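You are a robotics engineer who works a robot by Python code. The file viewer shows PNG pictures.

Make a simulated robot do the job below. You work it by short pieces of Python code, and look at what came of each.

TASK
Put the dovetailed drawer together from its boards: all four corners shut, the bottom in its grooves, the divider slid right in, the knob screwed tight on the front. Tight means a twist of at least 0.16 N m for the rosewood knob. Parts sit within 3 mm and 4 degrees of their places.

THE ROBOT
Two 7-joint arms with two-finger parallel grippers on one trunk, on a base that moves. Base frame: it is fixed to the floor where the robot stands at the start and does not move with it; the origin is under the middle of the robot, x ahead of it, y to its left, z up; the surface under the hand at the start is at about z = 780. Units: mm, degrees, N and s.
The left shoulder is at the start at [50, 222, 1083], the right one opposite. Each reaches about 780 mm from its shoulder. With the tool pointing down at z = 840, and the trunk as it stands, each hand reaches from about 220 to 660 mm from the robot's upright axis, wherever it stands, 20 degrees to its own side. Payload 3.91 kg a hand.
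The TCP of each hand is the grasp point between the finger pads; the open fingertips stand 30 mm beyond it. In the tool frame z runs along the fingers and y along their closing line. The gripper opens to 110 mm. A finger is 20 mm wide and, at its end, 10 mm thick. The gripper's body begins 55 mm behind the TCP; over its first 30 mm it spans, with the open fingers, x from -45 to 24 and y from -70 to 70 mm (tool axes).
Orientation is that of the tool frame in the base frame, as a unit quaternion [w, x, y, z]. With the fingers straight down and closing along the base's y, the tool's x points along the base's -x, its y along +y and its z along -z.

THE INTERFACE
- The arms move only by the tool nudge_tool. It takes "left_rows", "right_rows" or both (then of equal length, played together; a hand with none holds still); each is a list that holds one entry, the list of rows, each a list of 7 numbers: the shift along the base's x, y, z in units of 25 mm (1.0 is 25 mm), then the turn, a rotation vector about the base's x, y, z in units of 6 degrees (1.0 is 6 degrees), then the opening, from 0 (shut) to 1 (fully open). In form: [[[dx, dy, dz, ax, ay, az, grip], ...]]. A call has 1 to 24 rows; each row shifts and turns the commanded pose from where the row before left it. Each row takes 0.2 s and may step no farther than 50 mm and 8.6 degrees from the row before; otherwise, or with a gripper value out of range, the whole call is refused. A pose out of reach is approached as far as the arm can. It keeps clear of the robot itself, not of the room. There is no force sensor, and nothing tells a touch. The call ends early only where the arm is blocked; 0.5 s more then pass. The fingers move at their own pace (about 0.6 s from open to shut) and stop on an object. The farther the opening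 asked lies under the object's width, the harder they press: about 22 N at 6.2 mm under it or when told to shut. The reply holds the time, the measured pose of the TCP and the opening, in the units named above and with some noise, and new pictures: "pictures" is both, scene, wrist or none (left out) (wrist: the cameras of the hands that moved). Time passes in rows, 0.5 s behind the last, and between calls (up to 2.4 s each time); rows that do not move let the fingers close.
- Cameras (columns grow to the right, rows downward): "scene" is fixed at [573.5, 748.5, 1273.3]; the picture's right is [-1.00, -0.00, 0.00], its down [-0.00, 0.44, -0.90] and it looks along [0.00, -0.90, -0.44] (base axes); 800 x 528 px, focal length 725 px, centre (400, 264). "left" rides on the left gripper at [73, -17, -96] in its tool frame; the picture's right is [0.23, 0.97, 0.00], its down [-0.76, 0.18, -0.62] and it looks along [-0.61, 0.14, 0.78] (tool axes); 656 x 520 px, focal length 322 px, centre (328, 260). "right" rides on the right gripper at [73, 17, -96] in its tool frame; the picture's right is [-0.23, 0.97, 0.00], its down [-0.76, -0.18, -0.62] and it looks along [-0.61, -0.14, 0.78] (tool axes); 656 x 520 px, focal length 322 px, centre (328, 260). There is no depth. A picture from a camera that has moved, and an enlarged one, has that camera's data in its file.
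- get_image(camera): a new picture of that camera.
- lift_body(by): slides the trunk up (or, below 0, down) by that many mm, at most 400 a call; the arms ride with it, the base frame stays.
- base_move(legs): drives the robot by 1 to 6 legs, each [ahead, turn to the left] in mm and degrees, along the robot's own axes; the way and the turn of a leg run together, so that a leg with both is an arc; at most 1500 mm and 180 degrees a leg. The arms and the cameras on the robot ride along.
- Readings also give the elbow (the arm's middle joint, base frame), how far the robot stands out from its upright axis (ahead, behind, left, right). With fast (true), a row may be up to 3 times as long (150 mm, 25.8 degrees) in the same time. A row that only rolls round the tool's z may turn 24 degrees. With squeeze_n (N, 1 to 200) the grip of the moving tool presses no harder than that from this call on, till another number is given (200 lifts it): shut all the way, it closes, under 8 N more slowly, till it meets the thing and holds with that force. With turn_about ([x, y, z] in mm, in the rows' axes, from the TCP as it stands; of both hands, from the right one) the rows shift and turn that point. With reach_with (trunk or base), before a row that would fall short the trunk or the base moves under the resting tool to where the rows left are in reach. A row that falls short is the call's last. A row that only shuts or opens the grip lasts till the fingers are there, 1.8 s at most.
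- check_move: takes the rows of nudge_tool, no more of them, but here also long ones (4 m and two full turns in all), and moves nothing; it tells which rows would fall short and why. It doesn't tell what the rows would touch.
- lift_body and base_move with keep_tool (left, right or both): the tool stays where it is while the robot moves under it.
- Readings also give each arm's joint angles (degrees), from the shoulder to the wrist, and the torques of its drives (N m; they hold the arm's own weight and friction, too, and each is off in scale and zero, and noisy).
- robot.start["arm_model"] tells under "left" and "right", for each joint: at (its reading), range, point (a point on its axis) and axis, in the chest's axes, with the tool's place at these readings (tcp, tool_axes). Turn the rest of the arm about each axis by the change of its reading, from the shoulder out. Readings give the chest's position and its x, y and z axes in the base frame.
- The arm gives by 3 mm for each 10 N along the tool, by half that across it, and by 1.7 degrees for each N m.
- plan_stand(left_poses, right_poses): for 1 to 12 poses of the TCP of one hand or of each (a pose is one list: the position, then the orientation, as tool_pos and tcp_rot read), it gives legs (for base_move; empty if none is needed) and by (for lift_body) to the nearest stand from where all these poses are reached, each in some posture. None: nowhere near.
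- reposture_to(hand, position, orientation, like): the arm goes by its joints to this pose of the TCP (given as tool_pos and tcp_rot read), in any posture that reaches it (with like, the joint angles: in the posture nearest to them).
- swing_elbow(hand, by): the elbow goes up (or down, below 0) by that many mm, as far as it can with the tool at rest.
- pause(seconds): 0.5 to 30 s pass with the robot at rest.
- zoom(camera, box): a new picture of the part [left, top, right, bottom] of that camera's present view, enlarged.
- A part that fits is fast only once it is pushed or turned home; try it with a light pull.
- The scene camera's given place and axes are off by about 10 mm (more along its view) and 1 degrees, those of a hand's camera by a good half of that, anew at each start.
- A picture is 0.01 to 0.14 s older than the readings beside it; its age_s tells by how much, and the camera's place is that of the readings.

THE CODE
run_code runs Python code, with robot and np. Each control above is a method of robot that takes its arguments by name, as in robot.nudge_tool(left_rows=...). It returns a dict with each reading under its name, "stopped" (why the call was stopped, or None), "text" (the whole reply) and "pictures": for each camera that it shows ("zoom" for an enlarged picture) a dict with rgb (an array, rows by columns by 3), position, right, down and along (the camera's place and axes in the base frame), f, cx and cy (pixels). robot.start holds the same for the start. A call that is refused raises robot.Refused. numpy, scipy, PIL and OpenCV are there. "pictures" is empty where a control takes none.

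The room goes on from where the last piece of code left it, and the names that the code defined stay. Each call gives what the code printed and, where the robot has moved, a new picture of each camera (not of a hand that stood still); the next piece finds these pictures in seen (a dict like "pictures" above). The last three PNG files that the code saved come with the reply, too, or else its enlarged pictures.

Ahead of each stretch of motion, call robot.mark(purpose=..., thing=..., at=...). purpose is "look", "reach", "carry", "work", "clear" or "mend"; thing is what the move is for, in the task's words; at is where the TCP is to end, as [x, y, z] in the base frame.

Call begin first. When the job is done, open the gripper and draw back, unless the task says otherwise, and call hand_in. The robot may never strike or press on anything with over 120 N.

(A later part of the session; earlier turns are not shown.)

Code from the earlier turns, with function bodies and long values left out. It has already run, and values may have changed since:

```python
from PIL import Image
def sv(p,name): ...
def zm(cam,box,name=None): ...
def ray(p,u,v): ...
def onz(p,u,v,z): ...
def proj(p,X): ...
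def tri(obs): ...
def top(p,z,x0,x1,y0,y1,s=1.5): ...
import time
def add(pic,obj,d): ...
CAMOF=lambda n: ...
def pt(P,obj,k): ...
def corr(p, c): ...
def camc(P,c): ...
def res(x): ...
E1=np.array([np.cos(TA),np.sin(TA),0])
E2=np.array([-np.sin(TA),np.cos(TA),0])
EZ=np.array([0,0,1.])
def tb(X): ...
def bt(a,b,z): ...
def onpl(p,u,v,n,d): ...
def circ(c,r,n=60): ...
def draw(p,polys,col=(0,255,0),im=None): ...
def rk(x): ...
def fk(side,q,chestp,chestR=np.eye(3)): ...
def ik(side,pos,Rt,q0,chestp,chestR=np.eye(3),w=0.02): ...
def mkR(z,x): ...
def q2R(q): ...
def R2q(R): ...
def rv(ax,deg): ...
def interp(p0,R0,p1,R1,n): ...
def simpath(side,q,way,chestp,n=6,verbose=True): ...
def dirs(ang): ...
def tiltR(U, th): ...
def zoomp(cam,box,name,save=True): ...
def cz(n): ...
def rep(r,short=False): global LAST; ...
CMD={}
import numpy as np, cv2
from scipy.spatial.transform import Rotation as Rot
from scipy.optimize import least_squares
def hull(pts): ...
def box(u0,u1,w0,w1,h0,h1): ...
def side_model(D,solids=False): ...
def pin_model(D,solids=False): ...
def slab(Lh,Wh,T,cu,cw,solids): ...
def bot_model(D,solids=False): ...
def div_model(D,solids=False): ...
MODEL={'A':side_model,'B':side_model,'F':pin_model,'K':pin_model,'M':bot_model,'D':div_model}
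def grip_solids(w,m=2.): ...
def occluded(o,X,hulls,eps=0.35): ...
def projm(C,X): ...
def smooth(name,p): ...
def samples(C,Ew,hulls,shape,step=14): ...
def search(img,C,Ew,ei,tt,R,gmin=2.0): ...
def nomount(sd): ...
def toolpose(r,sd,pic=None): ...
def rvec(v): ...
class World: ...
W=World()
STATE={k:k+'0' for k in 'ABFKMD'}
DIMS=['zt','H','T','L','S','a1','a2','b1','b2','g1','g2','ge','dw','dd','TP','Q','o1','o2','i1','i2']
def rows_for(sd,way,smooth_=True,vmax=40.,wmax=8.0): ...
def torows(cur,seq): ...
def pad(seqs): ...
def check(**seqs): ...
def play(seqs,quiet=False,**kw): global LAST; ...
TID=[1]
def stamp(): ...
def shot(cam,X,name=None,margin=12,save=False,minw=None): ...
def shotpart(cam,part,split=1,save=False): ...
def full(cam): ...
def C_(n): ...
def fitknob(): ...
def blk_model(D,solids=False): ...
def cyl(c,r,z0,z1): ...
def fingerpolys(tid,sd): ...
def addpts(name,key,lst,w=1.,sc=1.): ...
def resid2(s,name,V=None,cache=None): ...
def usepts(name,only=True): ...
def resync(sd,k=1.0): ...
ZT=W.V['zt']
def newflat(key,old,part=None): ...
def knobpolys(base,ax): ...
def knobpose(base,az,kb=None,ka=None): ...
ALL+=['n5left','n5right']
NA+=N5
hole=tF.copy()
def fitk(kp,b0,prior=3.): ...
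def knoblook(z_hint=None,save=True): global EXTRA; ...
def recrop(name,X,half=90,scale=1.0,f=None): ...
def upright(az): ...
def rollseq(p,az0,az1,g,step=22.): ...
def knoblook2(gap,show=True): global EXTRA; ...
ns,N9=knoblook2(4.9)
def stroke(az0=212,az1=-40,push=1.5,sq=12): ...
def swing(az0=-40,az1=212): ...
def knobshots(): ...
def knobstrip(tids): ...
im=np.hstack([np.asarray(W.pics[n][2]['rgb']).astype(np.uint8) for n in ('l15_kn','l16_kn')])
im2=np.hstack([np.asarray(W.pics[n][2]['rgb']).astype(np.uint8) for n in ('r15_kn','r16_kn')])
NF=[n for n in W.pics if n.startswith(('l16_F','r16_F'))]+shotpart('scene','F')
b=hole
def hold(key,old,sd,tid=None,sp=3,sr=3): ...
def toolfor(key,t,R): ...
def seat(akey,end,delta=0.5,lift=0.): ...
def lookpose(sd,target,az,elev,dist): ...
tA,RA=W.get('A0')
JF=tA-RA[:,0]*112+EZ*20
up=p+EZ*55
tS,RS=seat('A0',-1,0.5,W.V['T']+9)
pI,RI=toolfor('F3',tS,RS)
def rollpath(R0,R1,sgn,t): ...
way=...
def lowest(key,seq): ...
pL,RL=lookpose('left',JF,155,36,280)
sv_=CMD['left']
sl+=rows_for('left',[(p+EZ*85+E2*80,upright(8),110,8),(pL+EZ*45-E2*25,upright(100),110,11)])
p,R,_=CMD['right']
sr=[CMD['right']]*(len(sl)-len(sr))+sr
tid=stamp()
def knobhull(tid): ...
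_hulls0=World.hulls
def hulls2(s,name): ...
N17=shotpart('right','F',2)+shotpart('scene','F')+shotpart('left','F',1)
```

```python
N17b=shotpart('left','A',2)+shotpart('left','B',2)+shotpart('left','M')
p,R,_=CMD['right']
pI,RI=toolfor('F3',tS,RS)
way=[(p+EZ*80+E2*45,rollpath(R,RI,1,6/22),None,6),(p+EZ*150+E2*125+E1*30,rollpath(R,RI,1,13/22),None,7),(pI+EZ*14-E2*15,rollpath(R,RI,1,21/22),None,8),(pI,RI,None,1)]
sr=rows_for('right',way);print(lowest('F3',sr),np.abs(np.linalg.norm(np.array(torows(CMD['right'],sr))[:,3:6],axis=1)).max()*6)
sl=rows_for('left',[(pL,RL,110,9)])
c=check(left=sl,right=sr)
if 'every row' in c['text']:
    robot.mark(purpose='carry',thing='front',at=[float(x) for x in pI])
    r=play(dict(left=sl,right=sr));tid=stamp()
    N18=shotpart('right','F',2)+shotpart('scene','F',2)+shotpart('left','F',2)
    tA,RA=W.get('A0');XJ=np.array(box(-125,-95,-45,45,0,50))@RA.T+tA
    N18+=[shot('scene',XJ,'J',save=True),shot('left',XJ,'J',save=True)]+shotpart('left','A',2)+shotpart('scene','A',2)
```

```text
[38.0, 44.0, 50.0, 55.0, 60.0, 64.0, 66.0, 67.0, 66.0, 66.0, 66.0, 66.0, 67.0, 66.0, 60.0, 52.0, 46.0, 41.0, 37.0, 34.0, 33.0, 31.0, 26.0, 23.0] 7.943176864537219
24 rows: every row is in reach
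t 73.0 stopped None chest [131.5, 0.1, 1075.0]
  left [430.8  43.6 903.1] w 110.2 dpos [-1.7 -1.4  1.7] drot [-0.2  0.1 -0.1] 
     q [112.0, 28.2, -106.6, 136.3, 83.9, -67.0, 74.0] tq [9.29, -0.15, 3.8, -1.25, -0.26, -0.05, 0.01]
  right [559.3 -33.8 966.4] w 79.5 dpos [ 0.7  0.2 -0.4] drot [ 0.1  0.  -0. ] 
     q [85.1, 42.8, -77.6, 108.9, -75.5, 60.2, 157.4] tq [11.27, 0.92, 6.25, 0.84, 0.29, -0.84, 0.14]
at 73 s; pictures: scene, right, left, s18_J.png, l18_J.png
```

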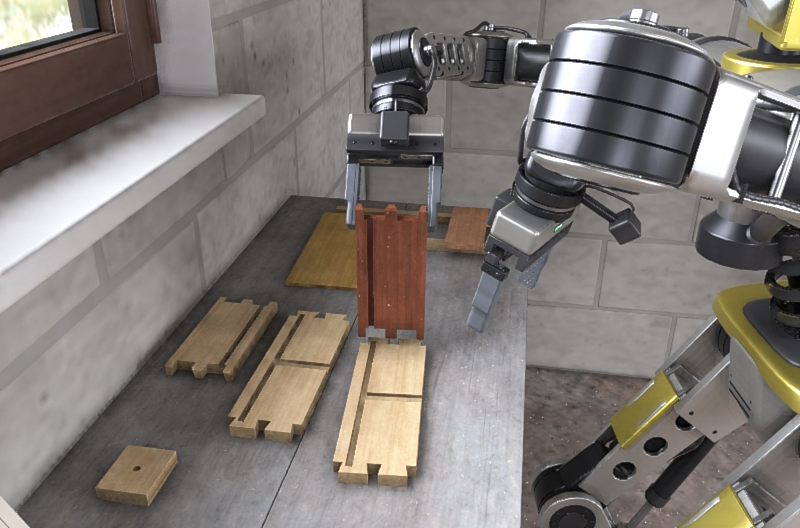

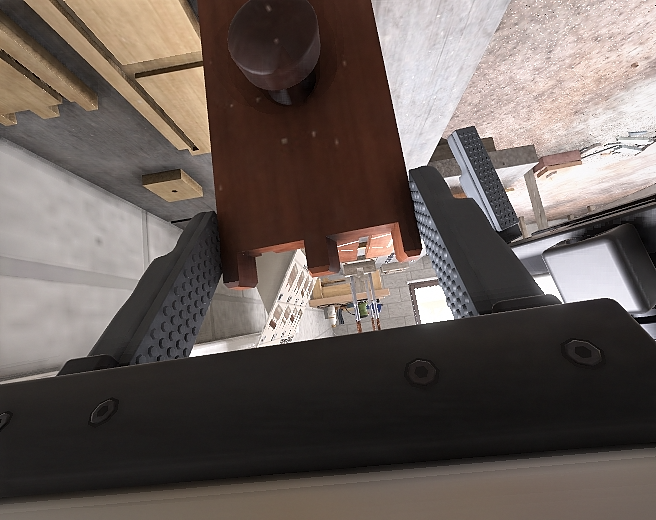

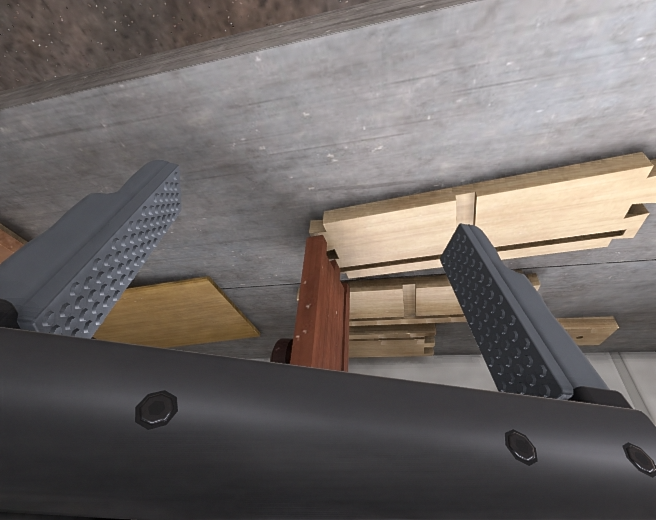

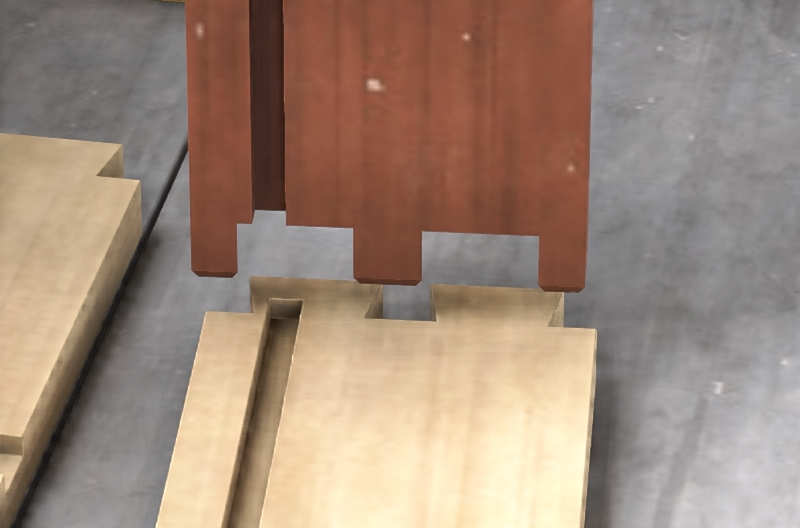

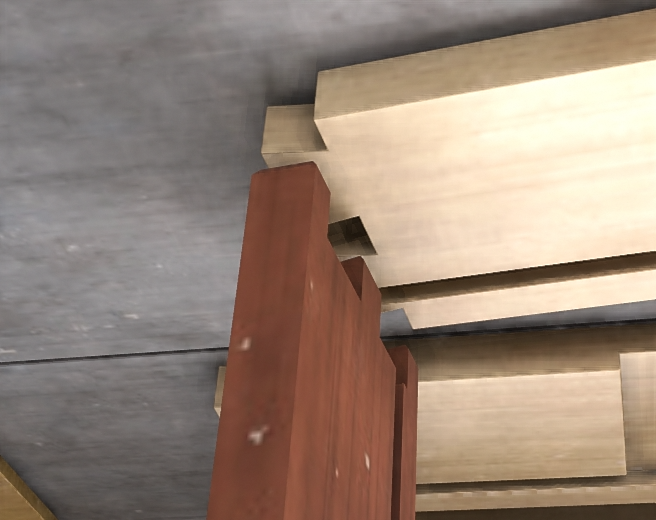

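```python
N18+=shotpart('right','B',1)+shotpart('right','K')+shotpart('left','B',2)+shotpart('left','M')
N18=[n for n in N18 if n]
hold('F4','F3','right');W.state[18]['F']='F4'
for Rmm in (2,1,0.5):
    W.measure(N18,0,'FABK',Rmm=Rmm);print(W.solve(N18,['F4','n18left','n18right'],it=1))
    W.measure(N17b,0,'AB',Rmm=Rmm);W.solve(N17b+N17,['n17left'],it=1)
NA+=N9+NF+N17+N17b+N18
ALL+=['F2','F3','F4','gd']+[f'n{t}{s}' for t in (9,16,17,18) for s in('left','right')]
t0=time.time();print(W.solve(NA,ALL,it=1),time.time()-t0)
W.measure(N18,0,'FABK',Rmm=0.5);print(W.solve(NA,ALL,it=1))
W.rep(DIMS+['gd','scene','left','right','A0','F4','n18left','n18right'])
def relerr(key,t1,R1,tid=None,frame=None,pt=None):
    tid=TID[0] if tid is None else tid
    t,R=W.get(key,tid);pt=np.zeros(3) if pt is None else np.array(pt,float);Fm=np.eye(3) if frame is None else frame
    return Fm.T@((t+R@pt)-(t1+R1@pt)),Fm.T@np.degrees(Rot.from_matrix(R@R1.T).as_rotvec())
tS,RS=seat('A0',-1,0.5,0);tA,RA=W.get('A0')
print(np.round(relerr('F4',tS,RS,frame=RA,pt=[84,0,7]),2).tolist())
print('tool-CMD',W.tool(18,'right')[0]-CMD['right'][0])
W.show('s18_J','o1.png');W.show('l18_J','o2.png');
```

```text
F4 in tool [43.2  0.3 69.6] [[0.668, -0.001, 0.744], [-0.002, 1.0, 0.003], [-0.744, -0.004, 0.668]]
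(4413, 0.29, 0.92)
(4417, 0.28, 0.97)
(4417, 0.27, 0.98)
(14922, 0.22, 0.95) 1.719083309173584
(14903, 0.22, 0.95)
zt 779.24(0.24); H 79.84(0.05); T 13.77(0.03); L 119.70(0.07); S 105.53(0.07); a1 7.31(0.05); a2 35.06(0.06); b1 9.79(0.10); b2 32.56(0.10); g1 12.44(0.02); g2 19.40(0.03); ge 111.30(0.13); dw 6.56(0.02); dd 4.60(0.05); TP 13.79(0.04); Q 70.86(0.05); o1 6.93(0.05); o2 35.40(0.05); i1 9.42(0.05); i2 32.95(0.05); gd 5.00(1.00); scene 12.90(0.52) -0.14(0.36) 7.14(0.51) -0.10(0.02) 0.81(0.03) 0.14(0.02)
left 2.26(0.17) -1.64(0.18) 14.80(0.26) 0.35(0.03) 0.10(0.04) 0.21(0.03)
right 5.94(0.18) 0.55(0.19) 9.43(0.25) 0.16(0.04) 0.25(0.04) -0.34(0.04)
A0 569.31(0.18) 99.43(0.17) 85.09(0.03)
F4 -0.12(0.18) -0.23(0.14) -0.42(0.25) -0.45(0.07) 0.04(0.06) -0.04(0.04)
n18left 0.20(0.19) -0.23(0.23) -0.08(0.19) 0.01(0.04) 0.01(0.03) -0.03(0.03)
n18right 0.61(0.23) 0.17(0.26) -0.51(0.22) -0.04(0.04) -0.07(0.04) -0.05(0.04)

[[1.17, -2.63, 21.78], [-0.15, 0.03, 0.42]]
tool-CMD [ 1.9  1.2 -0.6]
at 73 s; pictures: o1.png, o2.png
```

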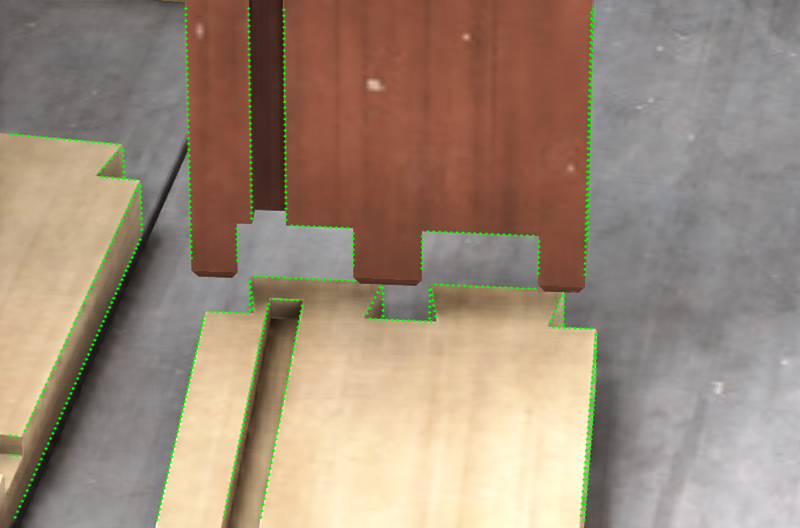

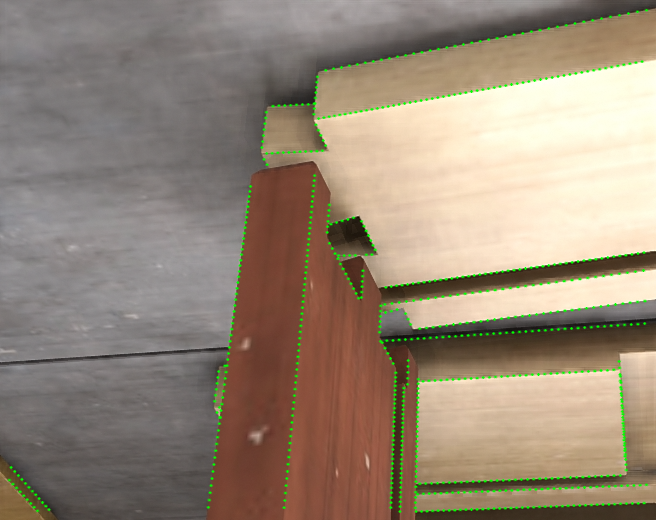

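```python
W.V['PL']=13.4+0.8;W.V['PC']=11.5
def shiftcmd(sd,d):p,R,g=CMD[sd];CMD[sd]=(p+np.array(d),R,g)
resync('right');shiftcmd('right',[-1.0,0,0.3])
tS,RS=seat('A0',-1,0.7,16.8);pI,RI=toolfor('F4',tS,RS)
robot.mark(purpose='carry',thing='front',at=[float(x) for x in pI])
r=play(dict(right=rows_for('right',[(pI,RI,None,1)])))
def jointlook(part,end,akey,cams=('scene','left'),own='right',free=(),sv_=True):
    tid=stamp();tA,RA=W.get(STATE['A']);XJ=np.array(box(end*125,end*95,-45,45,0,50))@RA.T+tA
    Ns=shotpart(own,part,2) if own else []
    J=[]
    for c_ in cams:
        Ns+=shotpart(c_,part,2)+shotpart(c_,'A',2);J.append(shot(c_,XJ,'J'))
    Ns+=[j for j in J if j]
    for Rmm in (2,1,0.5):
        W.measure(Ns,0,part+'A',Rmm=Rmm);o=W.solve(Ns,[f'n{tid}left',f'n{tid}right']+list(free),it=1)
    tA,RA=W.get(STATE['A']);tS,RS=seat(STATE['A'],end,0.4,0)
    e=relerr(STATE[part],tS,RS,frame=RA,pt=[84,0,7]);print(o,'tip err (u,w,h)',np.round(e[0],2).tolist(),'rot',np.round(e[1],2).tolist())
    for sd in ('left','right'):print(sd,'tool-CMD',W.tool(tid,sd)[0]-CMD[sd][0],end='  ')
    W.rep(list(free))
    if sv_:
        ims=[W.show(j) for j in J if j];h=min(i.shape[0] for i in ims);Image.fromarray(np.hstack([i[:h] for i in ims])).save('o1.png')
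    return Ns
N19=jointlook('F',-1,'A0')
```

```text
t 74.0 stopped None chest [131.6, 0.1, 1075.0]
  left [430.9  43.7 903.1] w 110.2 dpos [-1.6 -1.3  1.7] drot [-0.2  0.1 -0.1] 
     q [112.0, 28.2, -106.6, 136.3, 83.9, -67.0, 74.0] tq [9.34, -0.61, 3.81, -1.29, -0.27, -0.07, 0.01]
  right [557.9 -34.6 961.6] w 79.5 dpos [-0.1 -0.5  0.4] drot [ 0.  -0.1 -0.2] 
     q [84.7, 43.3, -78.0, 109.6, -76.3, 59.6, 158.2] tq [11.0, 0.51, 6.66, 0.24, 0.45, -0.77, 0.03]
(2324, 0.2, 0.96) tip err (u,w,h) [-0.28, -1.37, 17.46] rot [-0.11, 0.04, -0.13]
left tool-CMD [-0.9 -0.9  2. ]  right tool-CMD [1.  0.1 0.7]
at 74 s; pictures: scene, right, o1.png
```

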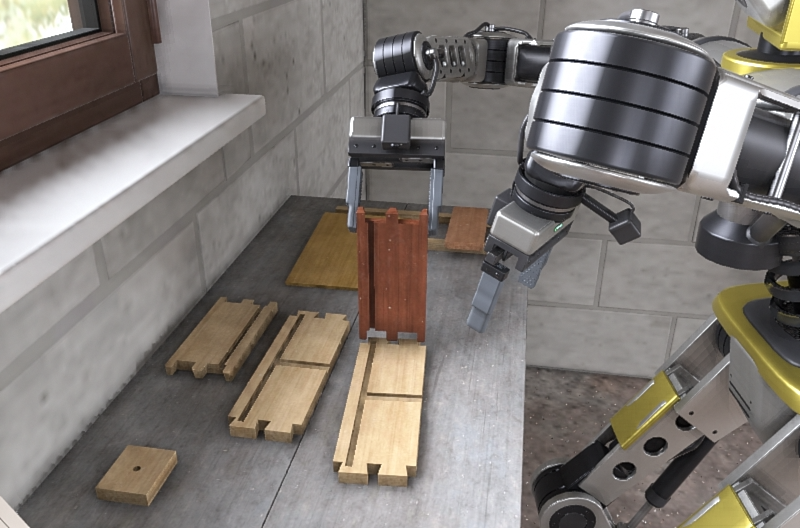

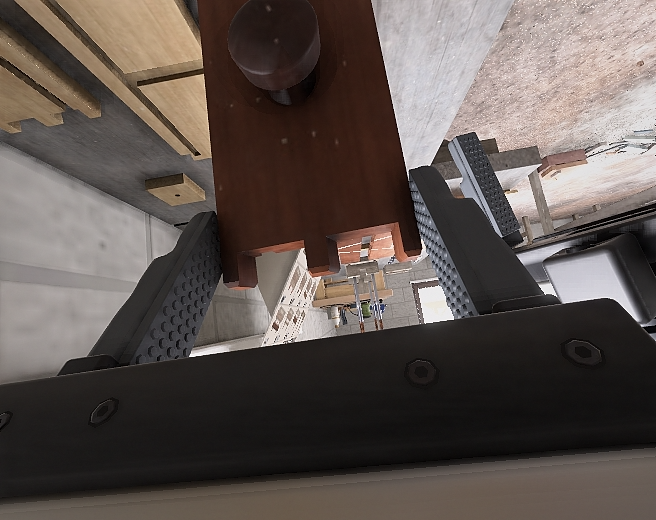

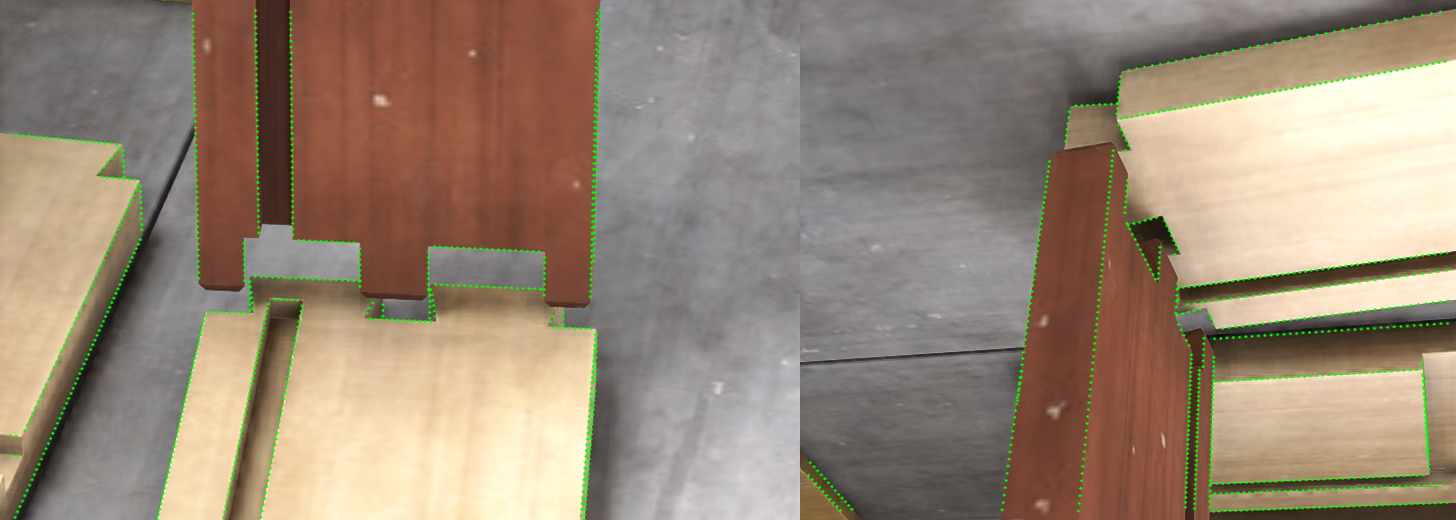

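```python
resync('right')
p1,RI=toolfor('F4',*seat('A0',-1,0.7,16.5));p2,_=toolfor('F4',*seat('A0',-1,0.7,8))
robot.mark(purpose='carry',thing='front',at=[float(x) for x in p2])
r=play(dict(right=rows_for('right',[(p1,RI,None,1),(p1,RI,None,1),(p2,RI,None,4)],smooth_=False)))
newflat('A1','A0')
N20=jointlook('F',-1,'A1',free=['A1'])
```

```text
t 75.5 stopped None chest [131.5, 0.1, 1075.0]
  left [430.8  43.7 903.2] w 110.2 dpos [-1.7 -1.3  1.8] drot [-0.2  0.1 -0.1] 
     q [112.0, 28.2, -106.6, 136.3, 83.9, -67.0, 74.0] tq [9.28, -0.61, 3.73, -1.31, -0.27, -0.07, 0.01]
  right [557.4 -34.1 954. ] w 79.5 dpos [-0.6 -0.   1.6] drot [ 0.   0.5 -0. ] 
     q [83.7, 43.3, -78.5, 109.6, -76.8, 59.0, 157.9] tq [10.92, 0.3, 6.68, 0.73, 0.27, -0.91, 0.11]
(2343, 0.21, 0.97) tip err (u,w,h) [-0.4, 0.12, 8.17] rot [0.4, 0.14, 0.05]
left tool-CMD [-0.9 -0.9  2. ]  right tool-CMD [0.6 0.3 0.2]  A1 569.08(0.02) 99.46(0.05) 84.98(0.02)
at 76 s; pictures: scene, right, o1.png
```

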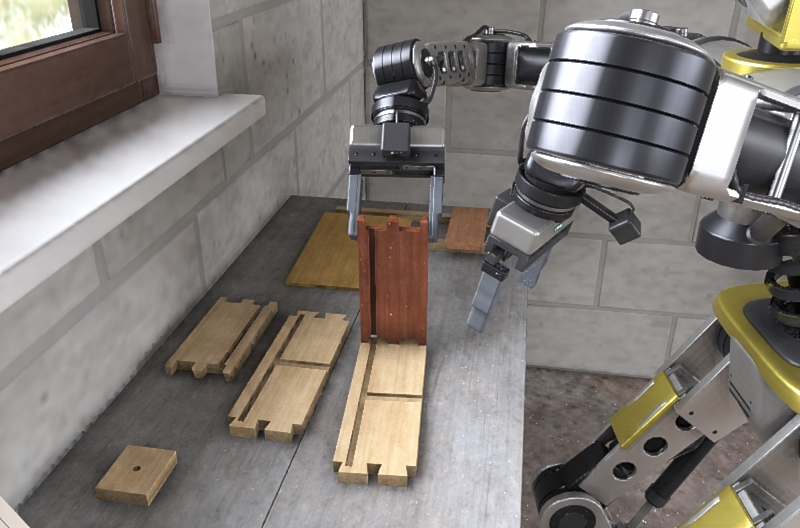

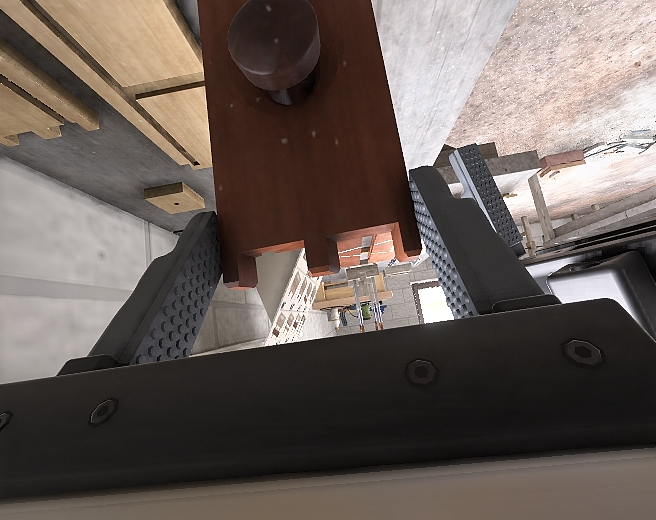

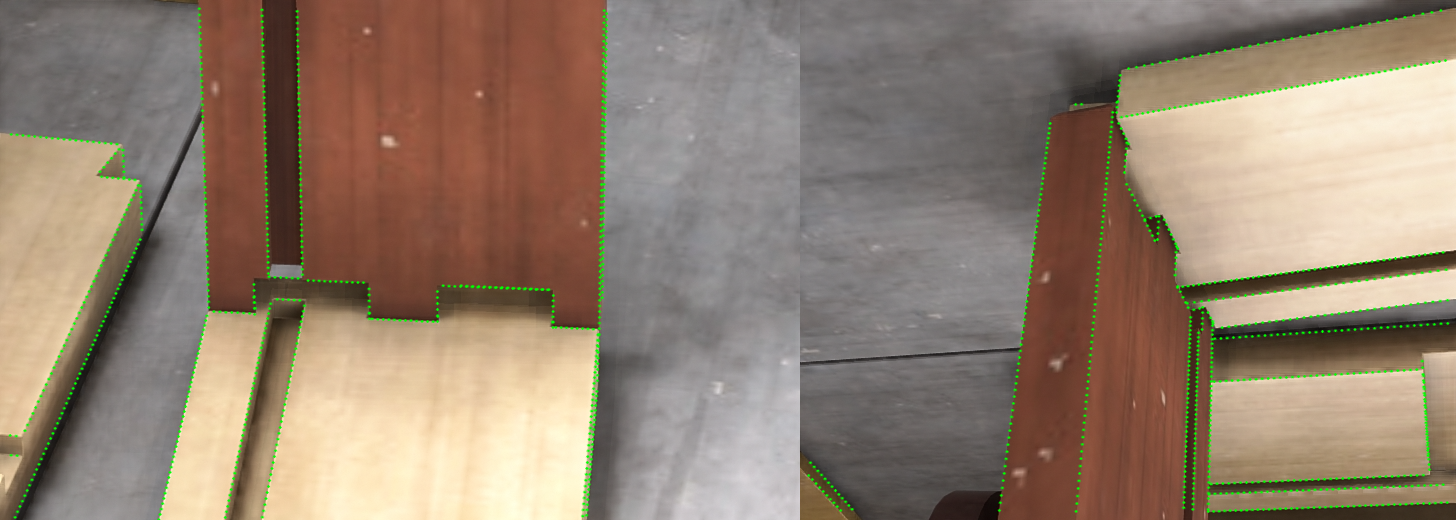

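```python
resync('right')
p2,RI=toolfor('F4',*seat('A1',-1,0.3,-2.5))
robot.mark(purpose='work',thing='front',at=[float(x) for x in p2])
r=play(dict(right=rows_for('right',[(p2,RI,None,3)])))
newflat('A2','A1');hold('F5','F4','right')
N21=jointlook('F',-1,'A2',free=['A2','F5'])
```

```text
t 76.6 stopped None chest [131.1, 0.0, 1075.1]
  left [430.5  43.6 903.4] w 110.2 dpos [-2.  -1.4  2. ] drot [-0.2  0.1 -0.1] 
     q [112.0, 28.2, -106.6, 136.3, 83.9, -67.0, 74.0] tq [9.01, -0.59, 3.76, -1.34, -0.41, -0.06, 0.07]
  right [554.3 -33.1 944.8] w 79.5 dpos [-3.2  0.5  2.9] drot [ 0.5 -0.1  0.1] 
     q [82.5, 43.9, -78.9, 110.4, -77.9, 57.4, 157.5] tq [9.63, 0.75, 5.08, 0.67, 0.04, -0.47, 0.08]
F5 in tool [43.4  0.  69.2] [[0.669, -0.001, 0.744], [0.004, 1.0, -0.001], [-0.744, 0.004, 0.669]]
(2336, 0.2, 0.96) tip err (u,w,h) [0.19, 0.25, 0.26] rot [-0.11, -0.29, 0.08]
left tool-CMD [-1.2 -0.9  2.2]  right tool-CMD [-0.8 -0.2  2.5]  A2 569.07(0.02) 100.02(0.05) 84.91(0.02)
F5 -0.07(0.08) 0.03(0.04) -0.15(0.10) 0.09(0.08) 0.15(0.08) 0.02(0.04)
at 77 s; pictures: scene, right, o1.png
```

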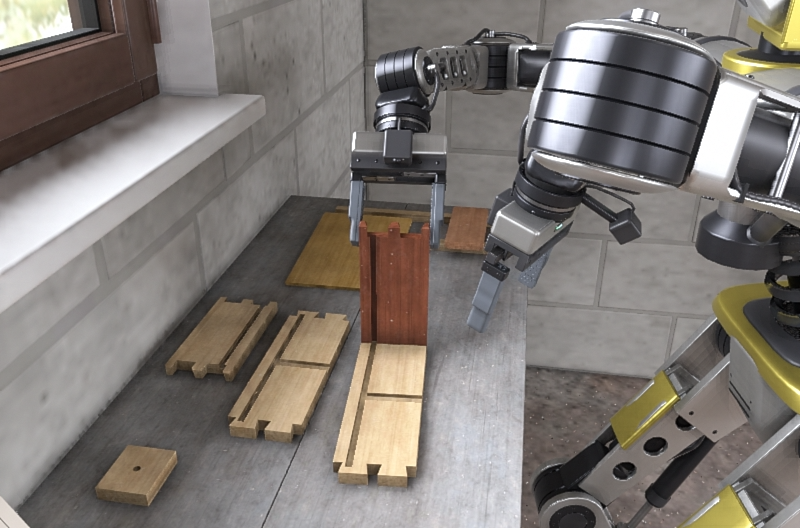

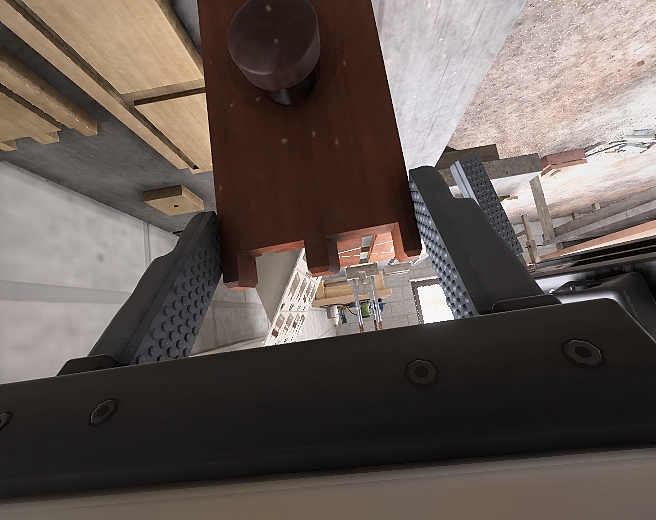

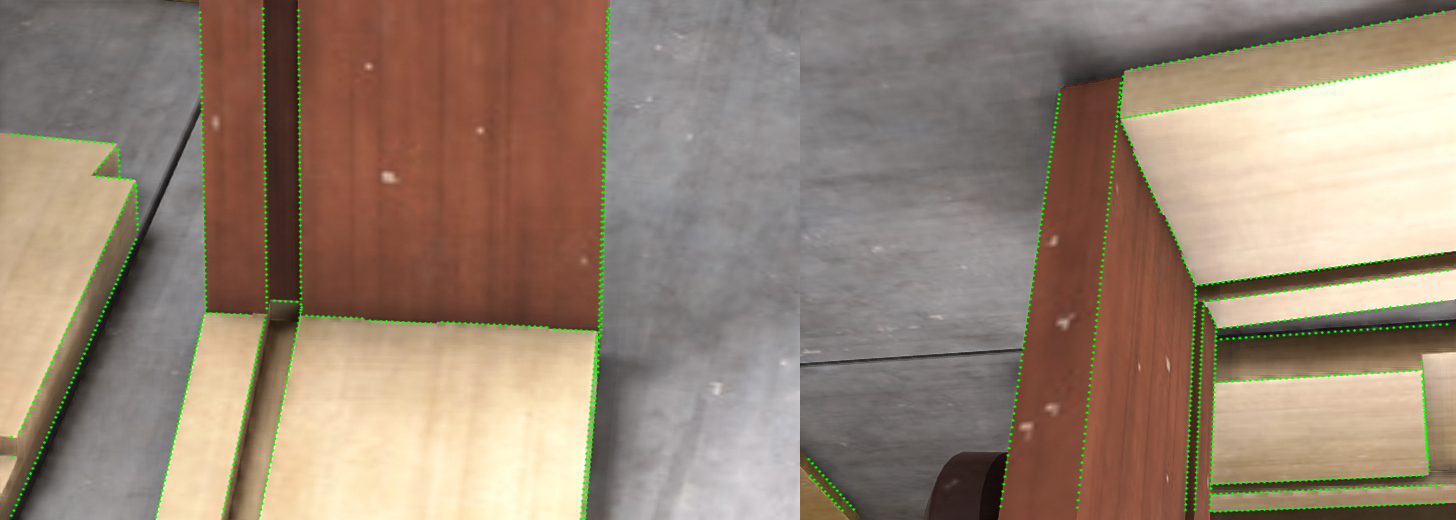

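```python
p,R,_=CMD['right'];phome=p.copy()
robot.mark(purpose='work',thing='front',at=[float(x) for x in p+EZ*5.5])
r=play(dict(right=rows_for('right',[(p+EZ*5.5,R,None,1)])))
tA,RA=W.get('A2');W.free('A3',tA,RA,None,3,2);STATE['A']='A3'
N22=jointlook('F',-1,'A3',free=['A3'])
```

```text
t 77.5 stopped None chest [131.5, 0.1, 1075.0]
  left [430.7  43.7 903.2] w 110.2 dpos [-1.8 -1.3  1.8] drot [-0.2  0.1 -0.1] 
     q [112.0, 28.2, -106.6, 136.3, 83.9, -67.0, 74.0] tq [9.71, -0.43, 3.75, -1.34, -0.32, -0.07, 0.02]
  right [554.3 -34.3 946.3] w 79.5 dpos [-3.2 -0.7 -1.1] drot [0.3 0.1 0.1] 
     q [82.8, 43.9, -78.8, 110.6, -77.8, 57.8, 157.8] tq [11.86, -0.08, 6.92, 0.41, 0.33, -0.79, 0.14]
(2330, 0.19, 0.96) tip err (u,w,h) [-0.19, 0.17, 2.75] rot [-0.15, -0.22, 0.25]
left tool-CMD [-0.9 -0.8  2.1]  right tool-CMD [-1.4 -0.2 -0.3]  A3 -0.00(0.20) 0.39(0.03) 0.06(0.15) 0.07(0.06) 0.03(0.03) -0.19(0.02)
at 78 s; pictures: scene, o1.png
```

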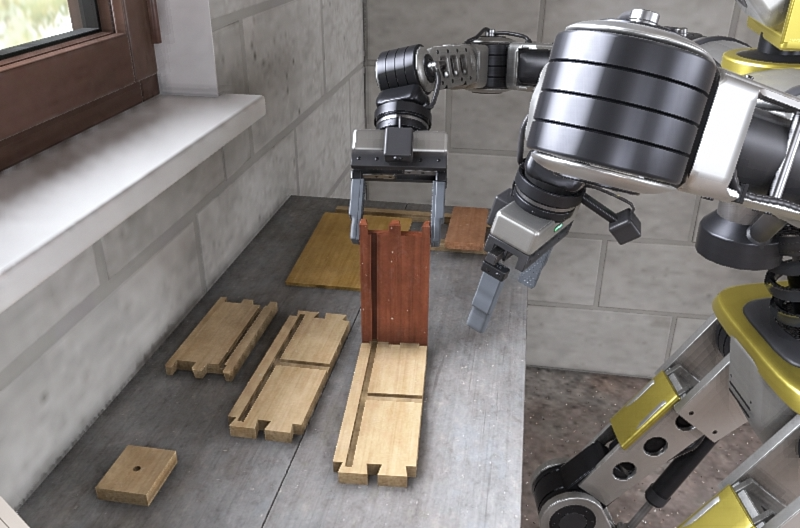

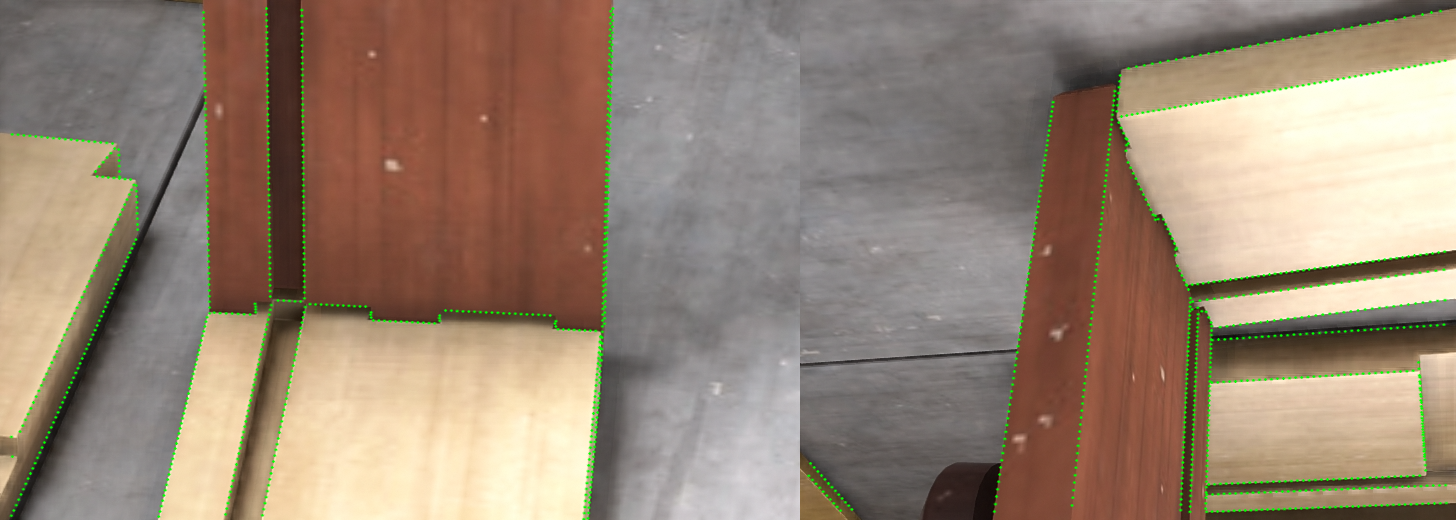

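```python
def vplane(C,u,v):
    o,d=ray(C,u,v);n=np.array([-d[1],d[0]]);n/=np.linalg.norm(n);return n,n@o[:2]
n1,d1=vplane(W.cam('r1W'),12,310);n2,d2=vplane(W.cam('sSill'),458,440)
X=np.linalg.solve(np.array([n1,n2]),[d1,d2]);print('wall joint',tb([*X,0]))
wd=tb([*X,0])[0]
C=W.cam('sSill');X=onpl(C,500,85,E1,wd);f1=onz(C,603,82,X[2]);print('sill top',tb(X),tb(f1),tb(onz(C,0,497,X[2])),'underside',tb(onpl(C,609,125,E1,tb(f1)[0])),tb(onpl(C,60,520,E1,tb(f1)[0])))
print('table back edge',tb(onz(W.cam('r1W'),200,258,779.2)),tb(onz(W.cam('l2_knob'),100,432,779.2)))
for k in ('K0','B0','A2'):t,R=W.get(k);print(k,tb(t),np.degrees(np.arctan2(R[:,0]@E1,R[:,0]@E2)))
t,R=W.get('M0');print([tb(t+R@np.array([u*W.V['BL'],w*W.V['BW'],0])) for u in (1,-1) for w in (1,-1)])
for nm in ('s2_lh','s18_F0'):pass
Rr=W.tool(18,'right');Image.fromarray(np.asarray(W.pics['s2_rh'][2]['rgb']).astype(np.uint8)).save('o1.png')
p2_,R2_=W.tool(2,'right');wr=p2_-190*R2_[:,2];C=W.cam('s2_rh');print(proj(C,wr),np.linalg.norm(wr-C['position'])/C['f'])
p2_,R2_=W.tool(2,'left');wr=p2_-190*R2_[:,2];C=W.cam('s2_lh');print(proj(C,wr),np.linalg.norm(wr-C['position'])/C['f'])
```

```text
wall joint [845.  -17.8   0. ]
sill top [ 845.  -133.6 1028.3] [ 785.6 -152.9 1028.3] [ 783.6  418.  1028.3] underside [ 785.6 -157.5 1000.2] [ 785.6  392.5 1006.6]
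table back edge [838.2  70.9 779.2] [841.6 322.7 779.2]
K0 [764.5 101.4 779.2] -179.9116653617994
B0 [657.3 155.3 779.2] 0.07363738850941132
A2 [542.  200.2 779.2] -5.212243705137822
[array([586.5, -54.5, 779.6]), array([738.2, -54.6, 779.8]), array([ 586.3, -275.4,  799.8]), array([ 738. , -275.6,  800. ])]
[419.5 135.9] 0.6706015205595829
[246.3 100.5] 0.6267833858077657
at 78 s; pictures: o1.png
```

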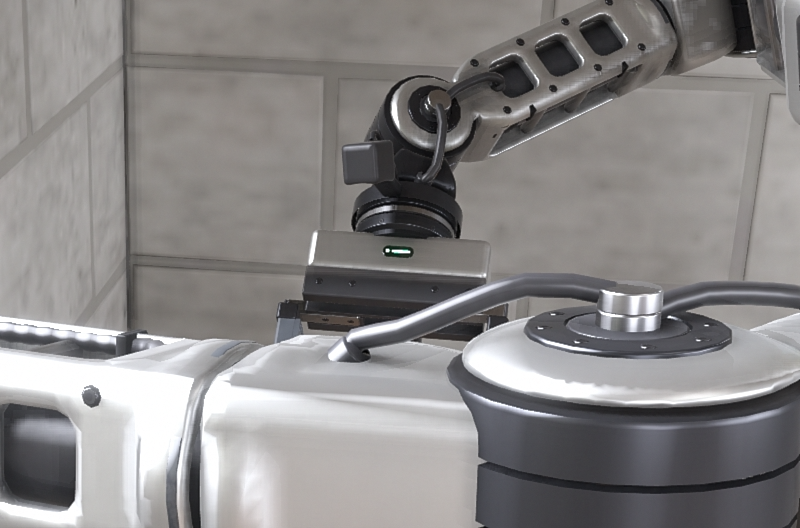

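```python
ZT=W.V['zt']
def tbox(a0,a1,b0,b1,z0,z1):return hull([bt(*x) for x in box(a0,a1,b0,b1,z0,z1)])
ENV={'table':tbox(388,843,-412,495,ZT-50,ZT),'wall':tbox(845,1000,-1500,1500,0,2000),'sill':tbox(784,900,-160,1000,1000,1030),'bat1':tbox(426,732,-232,-212,ZT,ZT+14),'bat2':tbox(425,732,-339,-319,ZT,ZT+14)}
def surf(u0,u1,w0,w1,h0,h1,step=8):
    g=[np.linspace(a,b,max(2,int(abs(b-a)/step)+1)) for a,b in ((u0,u1),(w0,w1),(h0,h1))];X=np.stack(np.meshgrid(*g,indexing='ij'),-1).reshape(-1,3)
    m=np.zeros(len(X),bool)
    for i,(a,b) in enumerate(((u0,u1),(w0,w1),(h0,h1))):m|=np.isclose(X[:,i],a)|np.isclose(X[:,i],b)
    return X[m]
def sph(c,r,n=80):
    i=np.arange(n)+.5;z=1-2*i/n;a=i*2.39996;return np.array(c)+r*np.stack([np.sqrt(1-z*z)*np.cos(a),np.sqrt(1-z*z)*np.sin(a),z],1)
def handpts(sd,w):
    s=-1 if sd=='left' else 1;o={}
    o['fing']=np.vstack([np.vstack([surf(-10,10,k*w/2,k*(w/2+10),8,30,5),surf(-12,12,k*w/2,k*(w/2+15),-55,8)]) for k in (1,-1)])
    o['body']=np.vstack([surf(-24,24,-max(62,w/2+15),max(62,w/2+15),-115,-55),surf(-45,-24,-20,20,-115,-60)])
    o['cam']=sph([79,s*18,-103],22);o['wrist']=np.vstack([sph([0,0,-190],50),sph([0,0,-135],42)])
    return o
def parthulls(keys,tid=None):
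    out={}
    for k in keys:
        t,R=W.get(k,TID[0] if tid is None else tid);X=np.vstack(MODEL[k[0]](W.V,True));out[k]=hull(X@R.T+t)
        if k[0]=='F':out['knob']=hull(np.r_[circ([0,0,0],17,17)[:-1],circ([0,0,-33],17,17)[:-1]]@R.T+t)
    return out
def clearance(sd,seq,obst,held=None,thr=25,width=None,other=None):
    best={}
    if held:
        tl,Rl=W.get(held,local=True);X=np.vstack(MODEL[held[0]](W.V,True));lo,hi=X.min(0),X.max(0);HP=surf(lo[0],hi[0],lo[1],hi[1],lo[2],hi[2])@Rl.T+tl
    seq=[CMD[sd]]+list(seq)
    for i in range(1,len(seq)):
        for p,R in interp(seq[i-1][0],seq[i-1][1],seq[i][0],seq[i][1],2):
            o=handpts(sd,width or max(seq[i][2],5))
            if held:o['held']=HP
            ob=dict(obst)
            if other is not None:
                q=other[min(i-1,len(other)-1)]
                for n,X in handpts('left' if sd=='right' else 'right',max(q[2],80)).items():ob['o_'+n]=hull(X@q[1].T+q[0])
            for n,X in o.items():
                Xw=X@R.T+p
                for k,h in ob.items():
                    d=(Xw@h[:,:3].T+h[:,3]).max(1).min()
                    if d<best.get((n,k),(thr,0))[0]:best[n,k]=(round(float(d),1),i)
    print(sd,best)
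def chain(sd,*parts):
    """each part: list of ready poses, or ('w',way) to be smoothed"""
    keep=CMD[sd];seq=[]
    for q in parts:
        s=rows_for(sd,q[1]) if isinstance(q,tuple) and isinstance(q[0],str) else list(q)
        seq+=s;CMD[sd]=seq[-1]
    CMD[sd]=keep;return seq
def maxstep(sd,seq):
    a=np.array(torows(CMD[sd],seq));return len(seq),round(np.linalg.norm(a[:,:3],axis=1).max()*25,1),round(np.linalg.norm(a[:,3:6],axis=1).max()*6,1)
tK,RK_=W.get('K0');KU=-RK_[:,0];Kc=np.array([tK[0],tK[1],ZT]);THK=34
RK=tiltR(KU,THK);pK=Kc-KU*80+EZ*(1.8+30*np.sin(np.radians(THK))+10*np.cos(np.radians(THK)))
p,R,_=CMD['right'];ph=p-EZ*5.5
tS,RS=seat('A3',-1,0.4,0);W.free('Fs',tS,RS)
s0=chain('right',('w',[(ph,R,0,1)]),[(ph,R,104)],('w',[(ph-R[:,2]*55,R,104,2)]))
W1=bt(685,-35,850)
rp=lambda t:rollpath(R,RK,-1,t)
s1=chain('right',s0,('w',[(bt(575,-45,965),rp(6/22),None,6),(bt(640,-50,900),rp(14/22),None,8),(W1,RK,94,8)]))[len(s0):]
s2=chain('right',s0+s1,('w',[(pK+EZ*24-KU*22,RK,94,3),(pK,RK,94,2)]))[len(s0+s1):]
OB=dict(ENV,**parthulls(['A3','B0','K0','M0','D0','N1','Fs']))
clearance('right',s0[4:]+s1+s2,OB,other=[CMD['left']]);print(maxstep('right',s0+s1+s2),len(s0),len(s1),len(s2))
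tA,RA=W.get('A3');JK=tA+RA[:,0]*112+EZ*20
pL,RL=lookpose('left',JK,158,36,280);print(tb(pL))
sl=rows_for('left',[(pL,RL,110,12)])
clearance('left',sl,OB)
check(right=s0+s1+s2,left=[CMD['left']]*len(s0)+sl);
```

```text
right {('fing', 'Fs'): (11.1, 2), ('fing', 'K0'): (5.3, 33), ('cam', 'sill'): (21.3, 31), ('wrist', 'sill'): (19.1, 32), ('fing', 'B0'): (10.4, 35), ('fing', 'table'): (1.8, 35), ('fing', 'wall'): (18.6, 33), ('body', 'wall'): (18.7, 35), ('body', 'M0'): (19.6, 35), ('body', 'table'): (23.1, 35)}
(39, np.float64(29.6), np.float64(8.1)) 8 24 7
[394.7 337.8 901.4]
left {}
39 rows: every row is in reach
at 78 s; pictures: scene
```

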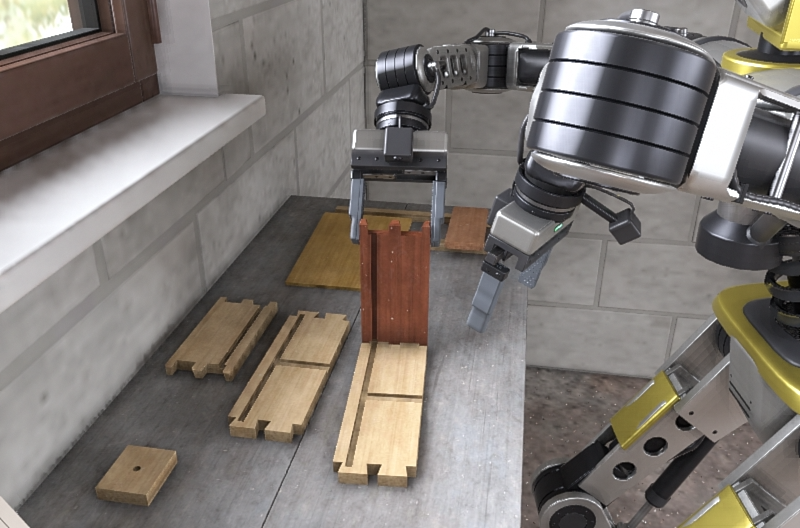

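```python
p,R,_=CMD['right'];ph=p-EZ*6.0;pe=p-EZ*3.6
s0=chain('right',[((p+ph)/2,R,0),(ph,R,0),(ph,R,0),(pe,R,0),(pe,R,0),(pe,R,86),(pe,R,104)],('w',[(pe-R[:,2]*55,R,104,2)]))
robot.mark(purpose='clear',thing='front',at=[float(x) for x in s0[-1][0]])
r=play(dict(right=s0))
newflat('A4','A2');W.free('F6',*seat('A4',-1,0.4,0.3));STATE['F']='F6'
N23=jointlook('F',-1,'A4',free=['A4','F6'])
```

```text
t 80.5 stopped None chest [131.5, 0.1, 1075.0]
  left [430.8  43.7 903.2] w 110.2 dpos [-1.7 -1.3  1.8] drot [-0.2  0.1 -0.1] 
     q [112.0, 28.2, -106.6, 136.3, 83.9, -67.0, 74.0] tq [9.37, -0.67, 3.91, -1.35, -0.28, -0.1, 0.04]
  right [550.6 -71.1 984.6] w 103.6 dpos [-3.6 -0.9 -0.1] drot [ 0.2  0.  -0. ] 
     q [85.6, 49.6, -74.7, 111.7, -71.2, 63.4, 154.8] tq [10.88, 0.62, 6.14, 0.19, 0.34, -0.56, 0.13]
(2233, 0.22, 0.96) tip err (u,w,h) [-0.04, 0.21, 0.2] rot [-0.06, -0.0, 0.19]
left tool-CMD [-1.  -0.9  2. ]  right tool-CMD [-2.8 -0.7 -0.7]  A4 568.69(0.02) 100.01(0.05) 84.74(0.02)
F6 0.10(0.08) 1.02(0.03) -0.09(0.11) -0.02(0.05) -0.00(0.06) -0.06(0.03)
at 81 s; pictures: scene, right, o1.png
```

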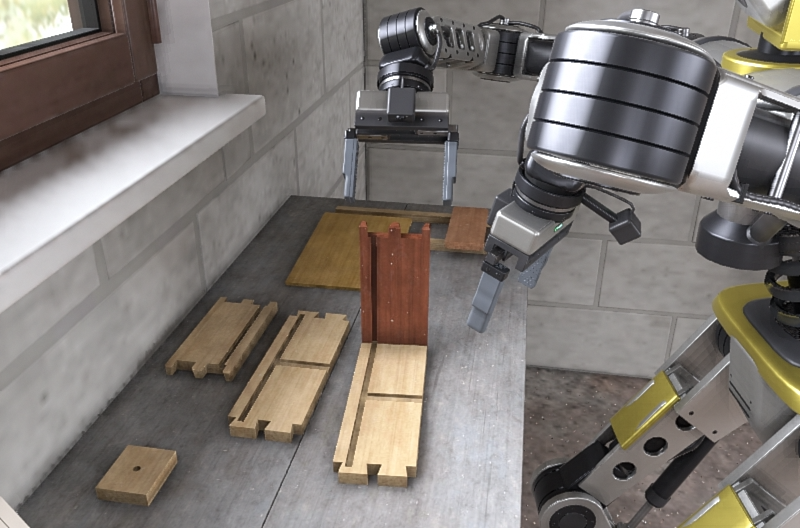

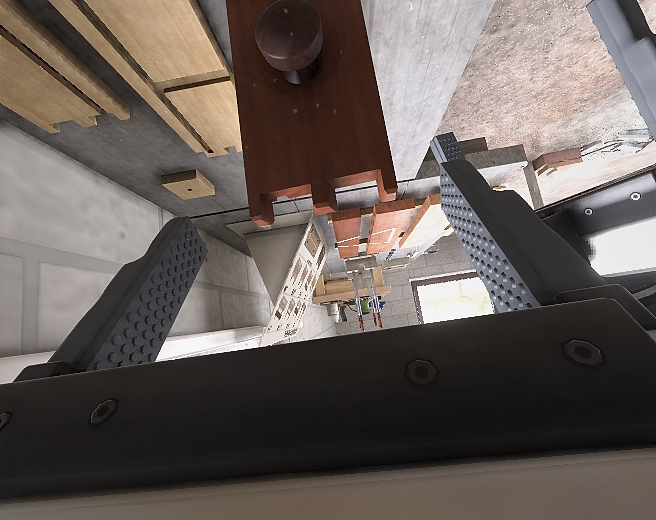

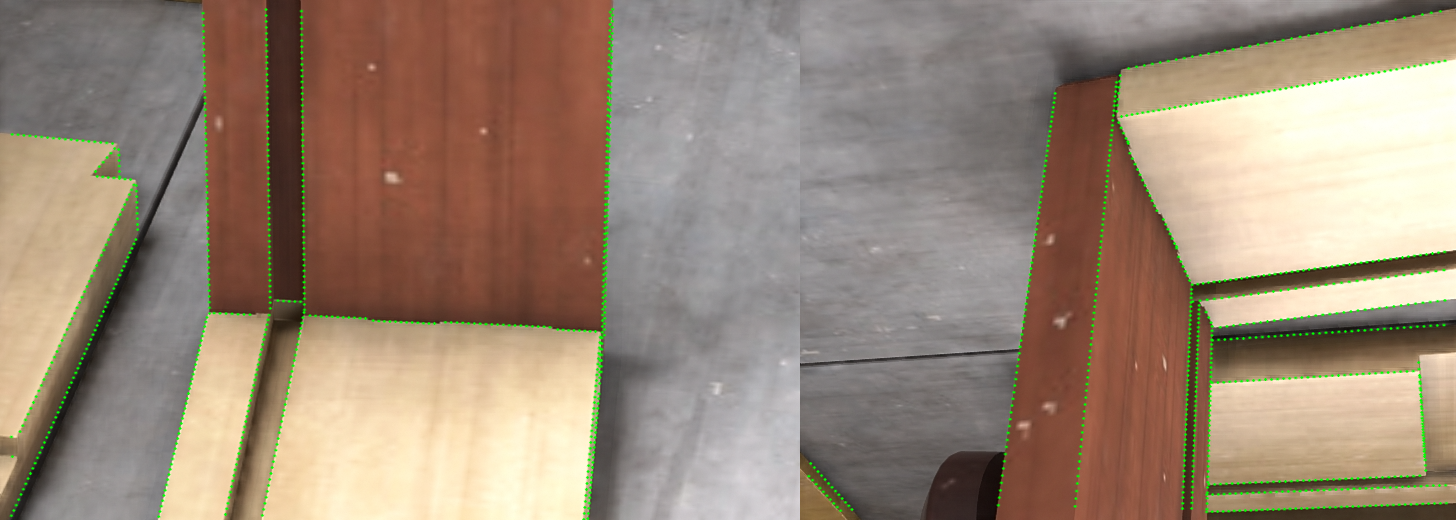

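```python
resync('right',0.85);resync('left',0.8)
p,R,_=CMD['right']
rp=lambda t:rollpath(R,RK,-1,t)
s1=rows_for('right',[(bt(575,-45,965),rp(6/22),None,6),(bt(640,-50,900),rp(14/22),None,8),(W1,RK,94,8)])
sl=rows_for('left',[(pL,RL,110,12)])
robot.mark(purpose='reach',thing='back',at=[float(x) for x in pK])
r=play(dict(right=s1,left=sl));tid=stamp()
N24=shotpart('right','K')+shotpart('right','B')+shotpart('left','A',2)+shotpart('left','B',2)+shotpart('left','F')+shotpart('scene','A',2)+shotpart('scene','F',2)
for Rmm in (2,1,0.5):
    W.measure(N24,0,'ABKF',Rmm=Rmm);o=W.solve(N24,[f'n{tid}left',f'n{tid}right'],it=1)
print(o,W.tool(tid,'right')[0]-CMD['right'][0])
```

```text
t 85.9 stopped None chest [132.3, 0.2, 1079.4]
  left [447.7 260.4 901.2] w 110.2 dpos [-1.  -1.4 -0.2] drot [0.1 0.1 0. ] 
     q [115.2, 84.3, -115.0, 141.4, 84.8, -74.0, 25.5] tq [5.22, -4.24, 3.79, -0.22, -0.08, 0.1, 0.01]
  right [ 667.6 -157.6  850.8] w 94.0 dpos [-0.1 -0.7  0.8] drot [-0.2 -0.2  0.3] 
     q [52.8, 43.4, -52.7, 77.2, -68.2, 63.9, -66.6] tq [11.92, 3.04, 5.51, 3.13, 0.7, -0.38, 0.08]
(3160, 0.2, 0.97) [ 1.4 -1.1  0.8]
at 86 s; pictures: scene, right, left, 359_zoom.png, 360_zoom.png, 361_zoom.png
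```

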